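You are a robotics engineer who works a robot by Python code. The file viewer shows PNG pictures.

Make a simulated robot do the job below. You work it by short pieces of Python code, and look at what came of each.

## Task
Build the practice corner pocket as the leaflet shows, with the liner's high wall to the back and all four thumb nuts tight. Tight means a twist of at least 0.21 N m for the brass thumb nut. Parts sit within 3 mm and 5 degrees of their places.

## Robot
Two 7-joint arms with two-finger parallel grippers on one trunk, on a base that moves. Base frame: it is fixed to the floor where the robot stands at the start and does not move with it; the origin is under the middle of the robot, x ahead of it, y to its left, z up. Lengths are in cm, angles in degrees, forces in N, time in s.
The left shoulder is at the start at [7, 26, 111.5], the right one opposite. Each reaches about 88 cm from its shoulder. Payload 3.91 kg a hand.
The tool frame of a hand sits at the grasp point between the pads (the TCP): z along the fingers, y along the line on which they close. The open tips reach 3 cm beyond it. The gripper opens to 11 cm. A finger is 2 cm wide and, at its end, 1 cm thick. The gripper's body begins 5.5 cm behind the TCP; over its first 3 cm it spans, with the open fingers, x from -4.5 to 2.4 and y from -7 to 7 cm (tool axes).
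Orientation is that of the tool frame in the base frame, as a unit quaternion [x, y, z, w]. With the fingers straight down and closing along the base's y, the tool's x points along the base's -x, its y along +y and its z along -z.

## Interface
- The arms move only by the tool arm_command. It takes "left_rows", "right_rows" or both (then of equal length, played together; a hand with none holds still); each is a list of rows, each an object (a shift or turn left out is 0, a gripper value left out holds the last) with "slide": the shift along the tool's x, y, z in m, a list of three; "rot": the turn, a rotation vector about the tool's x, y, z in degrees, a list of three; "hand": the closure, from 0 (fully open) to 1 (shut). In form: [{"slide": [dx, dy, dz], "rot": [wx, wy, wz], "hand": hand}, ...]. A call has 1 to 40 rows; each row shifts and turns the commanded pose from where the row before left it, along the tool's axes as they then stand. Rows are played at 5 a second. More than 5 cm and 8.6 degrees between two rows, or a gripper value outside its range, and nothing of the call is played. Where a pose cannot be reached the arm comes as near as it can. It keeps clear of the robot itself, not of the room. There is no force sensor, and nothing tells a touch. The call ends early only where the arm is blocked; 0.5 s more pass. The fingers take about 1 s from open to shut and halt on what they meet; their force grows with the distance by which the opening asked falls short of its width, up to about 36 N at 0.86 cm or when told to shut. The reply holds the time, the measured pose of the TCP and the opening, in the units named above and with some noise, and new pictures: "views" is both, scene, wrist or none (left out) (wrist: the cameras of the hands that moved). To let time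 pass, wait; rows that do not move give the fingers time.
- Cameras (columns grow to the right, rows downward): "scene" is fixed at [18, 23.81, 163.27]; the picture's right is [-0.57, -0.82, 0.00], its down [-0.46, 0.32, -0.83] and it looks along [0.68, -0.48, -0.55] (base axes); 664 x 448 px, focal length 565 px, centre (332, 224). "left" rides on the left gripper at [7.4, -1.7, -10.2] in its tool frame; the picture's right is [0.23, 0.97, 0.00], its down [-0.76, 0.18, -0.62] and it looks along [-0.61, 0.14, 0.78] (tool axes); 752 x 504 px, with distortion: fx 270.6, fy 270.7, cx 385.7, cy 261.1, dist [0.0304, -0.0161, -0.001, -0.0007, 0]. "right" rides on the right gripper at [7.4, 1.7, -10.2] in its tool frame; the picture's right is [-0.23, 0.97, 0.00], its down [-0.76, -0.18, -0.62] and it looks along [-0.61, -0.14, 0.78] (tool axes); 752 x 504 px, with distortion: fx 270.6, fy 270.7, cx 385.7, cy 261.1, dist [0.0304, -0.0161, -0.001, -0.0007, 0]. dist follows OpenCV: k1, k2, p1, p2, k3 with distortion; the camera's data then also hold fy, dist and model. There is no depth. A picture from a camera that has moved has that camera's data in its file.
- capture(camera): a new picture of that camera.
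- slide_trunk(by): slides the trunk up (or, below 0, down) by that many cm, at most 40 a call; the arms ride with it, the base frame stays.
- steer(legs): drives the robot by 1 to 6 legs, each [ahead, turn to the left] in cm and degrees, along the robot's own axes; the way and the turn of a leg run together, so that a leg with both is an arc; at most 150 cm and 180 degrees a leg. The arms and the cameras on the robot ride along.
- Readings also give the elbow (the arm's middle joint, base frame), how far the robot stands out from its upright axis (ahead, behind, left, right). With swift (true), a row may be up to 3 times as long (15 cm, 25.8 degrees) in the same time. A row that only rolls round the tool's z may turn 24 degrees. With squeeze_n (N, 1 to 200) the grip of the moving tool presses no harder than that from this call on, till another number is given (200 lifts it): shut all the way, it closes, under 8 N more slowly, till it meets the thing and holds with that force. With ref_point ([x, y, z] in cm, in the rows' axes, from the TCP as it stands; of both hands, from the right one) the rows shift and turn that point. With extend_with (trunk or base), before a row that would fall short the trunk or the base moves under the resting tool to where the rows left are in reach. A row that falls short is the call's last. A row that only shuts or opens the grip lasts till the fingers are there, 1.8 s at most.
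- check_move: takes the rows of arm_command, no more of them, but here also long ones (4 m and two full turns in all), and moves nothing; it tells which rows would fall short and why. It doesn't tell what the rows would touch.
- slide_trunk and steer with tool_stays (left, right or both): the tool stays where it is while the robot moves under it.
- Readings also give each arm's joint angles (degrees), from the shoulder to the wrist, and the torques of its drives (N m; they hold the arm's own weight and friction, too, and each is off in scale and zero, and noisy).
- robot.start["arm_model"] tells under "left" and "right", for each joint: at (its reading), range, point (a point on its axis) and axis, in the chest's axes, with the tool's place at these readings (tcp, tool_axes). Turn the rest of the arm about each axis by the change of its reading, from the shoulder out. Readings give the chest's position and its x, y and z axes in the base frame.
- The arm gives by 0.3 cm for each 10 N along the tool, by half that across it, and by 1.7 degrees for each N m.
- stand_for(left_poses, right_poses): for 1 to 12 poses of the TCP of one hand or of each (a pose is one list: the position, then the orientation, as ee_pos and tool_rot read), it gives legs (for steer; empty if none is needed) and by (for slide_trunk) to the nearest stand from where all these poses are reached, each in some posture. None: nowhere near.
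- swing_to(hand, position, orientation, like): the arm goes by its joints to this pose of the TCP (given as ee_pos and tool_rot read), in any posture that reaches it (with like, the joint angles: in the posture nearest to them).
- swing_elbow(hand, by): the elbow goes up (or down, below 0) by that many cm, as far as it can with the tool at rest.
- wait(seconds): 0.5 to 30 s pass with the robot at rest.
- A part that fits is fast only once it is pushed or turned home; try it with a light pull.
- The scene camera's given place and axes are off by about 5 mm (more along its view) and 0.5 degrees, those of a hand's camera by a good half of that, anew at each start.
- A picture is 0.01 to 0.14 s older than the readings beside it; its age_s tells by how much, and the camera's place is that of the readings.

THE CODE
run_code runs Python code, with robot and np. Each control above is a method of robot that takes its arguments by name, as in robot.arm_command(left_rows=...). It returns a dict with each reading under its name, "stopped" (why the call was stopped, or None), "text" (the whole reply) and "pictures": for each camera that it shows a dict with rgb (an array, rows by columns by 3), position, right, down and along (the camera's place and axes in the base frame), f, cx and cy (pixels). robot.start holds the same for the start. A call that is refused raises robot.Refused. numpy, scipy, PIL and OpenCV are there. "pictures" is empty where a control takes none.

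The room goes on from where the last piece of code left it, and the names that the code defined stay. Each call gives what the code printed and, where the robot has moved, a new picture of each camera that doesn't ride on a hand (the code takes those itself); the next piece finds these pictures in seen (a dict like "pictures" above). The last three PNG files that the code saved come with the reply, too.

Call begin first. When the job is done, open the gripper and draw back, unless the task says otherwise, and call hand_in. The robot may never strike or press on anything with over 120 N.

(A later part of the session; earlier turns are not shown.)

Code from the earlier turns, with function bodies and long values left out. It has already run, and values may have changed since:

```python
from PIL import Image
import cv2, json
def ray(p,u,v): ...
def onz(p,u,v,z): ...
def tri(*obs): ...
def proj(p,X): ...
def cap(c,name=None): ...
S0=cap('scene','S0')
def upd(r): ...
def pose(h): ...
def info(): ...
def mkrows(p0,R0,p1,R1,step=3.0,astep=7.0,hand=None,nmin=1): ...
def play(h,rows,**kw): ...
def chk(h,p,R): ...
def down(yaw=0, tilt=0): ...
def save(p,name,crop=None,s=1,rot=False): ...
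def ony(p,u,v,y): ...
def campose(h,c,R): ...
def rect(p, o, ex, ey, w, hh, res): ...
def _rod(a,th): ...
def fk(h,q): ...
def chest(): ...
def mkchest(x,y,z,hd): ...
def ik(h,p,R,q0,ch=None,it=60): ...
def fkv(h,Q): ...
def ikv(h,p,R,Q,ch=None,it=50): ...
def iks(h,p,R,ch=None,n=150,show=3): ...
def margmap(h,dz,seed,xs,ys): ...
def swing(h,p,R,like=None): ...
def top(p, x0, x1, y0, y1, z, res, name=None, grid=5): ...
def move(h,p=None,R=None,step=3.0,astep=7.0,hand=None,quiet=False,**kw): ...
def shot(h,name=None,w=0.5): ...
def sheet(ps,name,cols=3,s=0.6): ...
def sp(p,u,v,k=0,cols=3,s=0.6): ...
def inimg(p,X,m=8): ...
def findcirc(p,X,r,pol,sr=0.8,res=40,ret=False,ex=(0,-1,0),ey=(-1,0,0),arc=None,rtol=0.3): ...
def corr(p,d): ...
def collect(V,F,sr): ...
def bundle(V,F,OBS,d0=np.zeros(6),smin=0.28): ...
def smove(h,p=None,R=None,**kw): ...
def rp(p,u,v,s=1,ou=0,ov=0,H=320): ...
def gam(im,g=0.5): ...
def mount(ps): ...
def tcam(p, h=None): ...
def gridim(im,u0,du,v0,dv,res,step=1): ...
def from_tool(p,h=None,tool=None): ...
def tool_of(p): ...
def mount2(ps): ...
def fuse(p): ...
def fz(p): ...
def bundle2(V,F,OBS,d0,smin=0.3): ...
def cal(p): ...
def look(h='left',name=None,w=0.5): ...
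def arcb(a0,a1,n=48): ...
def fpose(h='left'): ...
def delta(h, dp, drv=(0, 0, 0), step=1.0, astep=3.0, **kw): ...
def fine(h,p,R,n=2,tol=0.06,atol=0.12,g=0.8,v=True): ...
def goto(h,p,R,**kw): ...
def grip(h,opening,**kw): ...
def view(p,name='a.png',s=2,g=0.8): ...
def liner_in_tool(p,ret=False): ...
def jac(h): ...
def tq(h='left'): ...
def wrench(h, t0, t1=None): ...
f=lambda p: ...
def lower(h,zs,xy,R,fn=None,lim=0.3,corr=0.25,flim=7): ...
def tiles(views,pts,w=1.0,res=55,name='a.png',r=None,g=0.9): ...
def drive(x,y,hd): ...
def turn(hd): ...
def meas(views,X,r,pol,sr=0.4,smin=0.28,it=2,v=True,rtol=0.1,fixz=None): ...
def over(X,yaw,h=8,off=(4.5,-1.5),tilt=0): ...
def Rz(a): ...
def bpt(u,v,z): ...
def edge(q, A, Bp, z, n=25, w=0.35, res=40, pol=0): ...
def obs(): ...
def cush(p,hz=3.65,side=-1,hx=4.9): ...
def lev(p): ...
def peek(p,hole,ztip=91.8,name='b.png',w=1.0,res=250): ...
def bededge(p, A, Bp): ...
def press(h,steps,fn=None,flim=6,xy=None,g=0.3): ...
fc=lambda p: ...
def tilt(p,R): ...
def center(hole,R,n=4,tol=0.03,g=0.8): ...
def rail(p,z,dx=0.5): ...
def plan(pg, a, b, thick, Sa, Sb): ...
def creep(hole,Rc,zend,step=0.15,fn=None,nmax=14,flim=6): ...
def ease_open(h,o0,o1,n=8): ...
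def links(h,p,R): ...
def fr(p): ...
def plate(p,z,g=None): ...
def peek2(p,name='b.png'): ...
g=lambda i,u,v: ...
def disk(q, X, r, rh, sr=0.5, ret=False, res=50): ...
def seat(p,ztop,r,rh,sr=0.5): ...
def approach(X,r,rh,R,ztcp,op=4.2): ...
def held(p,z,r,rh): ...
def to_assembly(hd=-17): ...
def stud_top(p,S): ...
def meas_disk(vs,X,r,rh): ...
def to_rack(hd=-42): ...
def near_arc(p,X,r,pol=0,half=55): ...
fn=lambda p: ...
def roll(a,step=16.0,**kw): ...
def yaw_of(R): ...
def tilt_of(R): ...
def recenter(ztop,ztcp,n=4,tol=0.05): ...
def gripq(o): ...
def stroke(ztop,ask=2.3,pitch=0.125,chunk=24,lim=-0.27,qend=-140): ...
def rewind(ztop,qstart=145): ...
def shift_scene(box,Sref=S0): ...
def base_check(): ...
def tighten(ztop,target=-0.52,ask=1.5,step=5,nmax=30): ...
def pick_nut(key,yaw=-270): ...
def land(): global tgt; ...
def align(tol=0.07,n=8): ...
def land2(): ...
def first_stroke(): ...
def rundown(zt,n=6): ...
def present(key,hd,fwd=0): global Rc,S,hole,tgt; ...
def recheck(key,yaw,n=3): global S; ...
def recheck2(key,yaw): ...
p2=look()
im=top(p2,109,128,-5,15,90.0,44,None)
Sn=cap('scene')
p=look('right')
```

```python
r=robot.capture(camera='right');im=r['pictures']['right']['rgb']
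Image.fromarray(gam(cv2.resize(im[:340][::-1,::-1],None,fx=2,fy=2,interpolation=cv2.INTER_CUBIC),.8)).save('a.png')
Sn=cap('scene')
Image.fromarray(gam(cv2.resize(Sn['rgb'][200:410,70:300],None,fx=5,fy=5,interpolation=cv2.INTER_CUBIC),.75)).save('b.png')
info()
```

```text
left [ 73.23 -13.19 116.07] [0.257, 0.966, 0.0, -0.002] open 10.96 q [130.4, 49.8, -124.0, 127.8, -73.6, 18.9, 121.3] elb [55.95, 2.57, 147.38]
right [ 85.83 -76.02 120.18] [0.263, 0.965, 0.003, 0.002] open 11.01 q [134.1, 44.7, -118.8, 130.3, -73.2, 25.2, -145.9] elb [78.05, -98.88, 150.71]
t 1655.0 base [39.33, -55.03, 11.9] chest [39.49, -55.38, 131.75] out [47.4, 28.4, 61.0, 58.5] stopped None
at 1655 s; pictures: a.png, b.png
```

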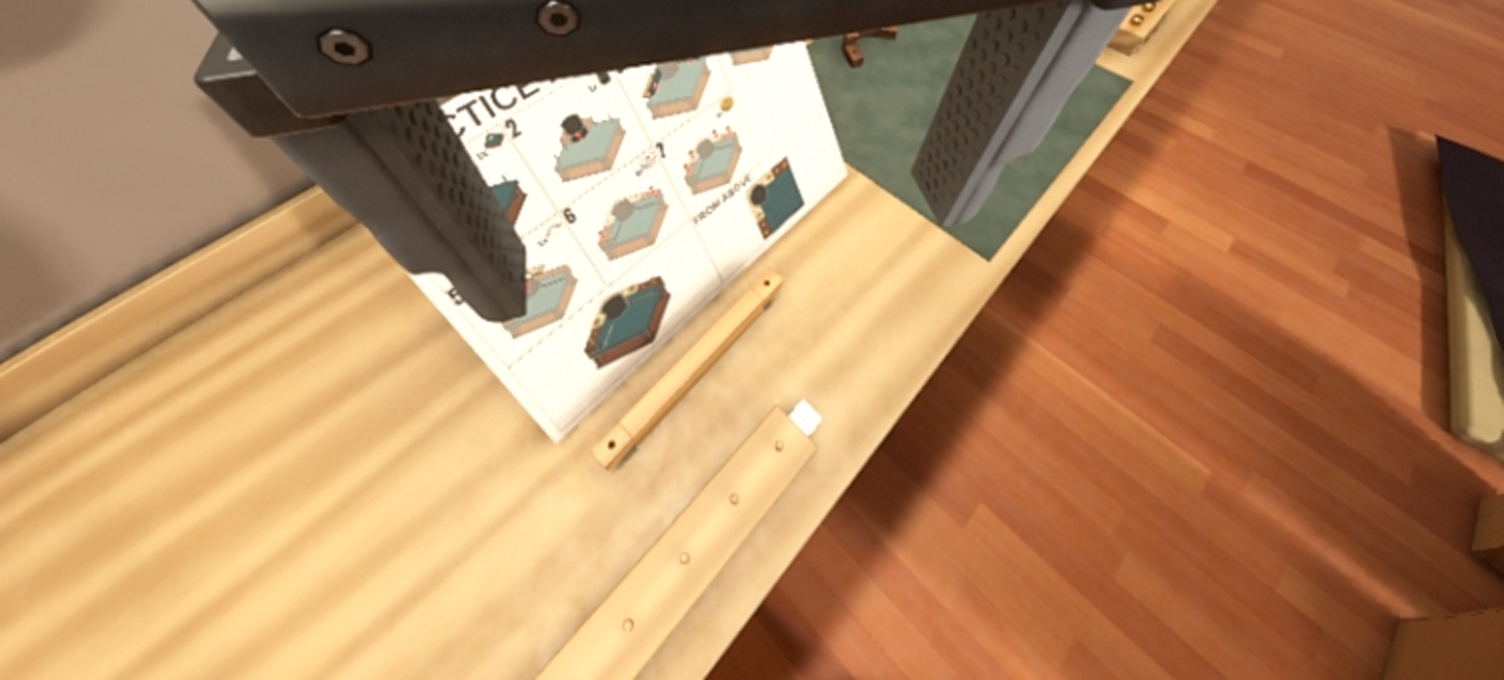

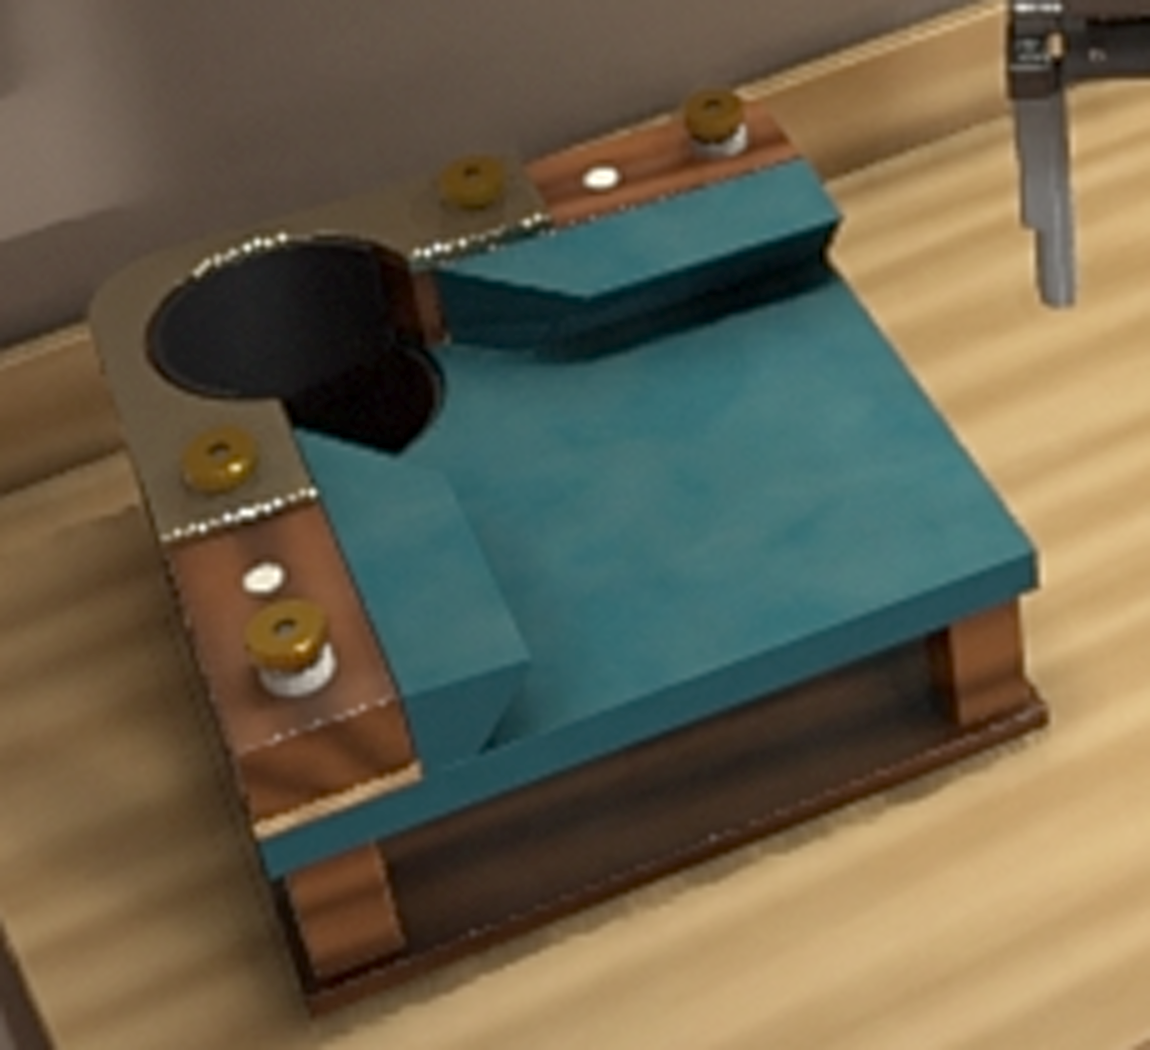

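Request:
hand_in()

```text
Handed in.
```

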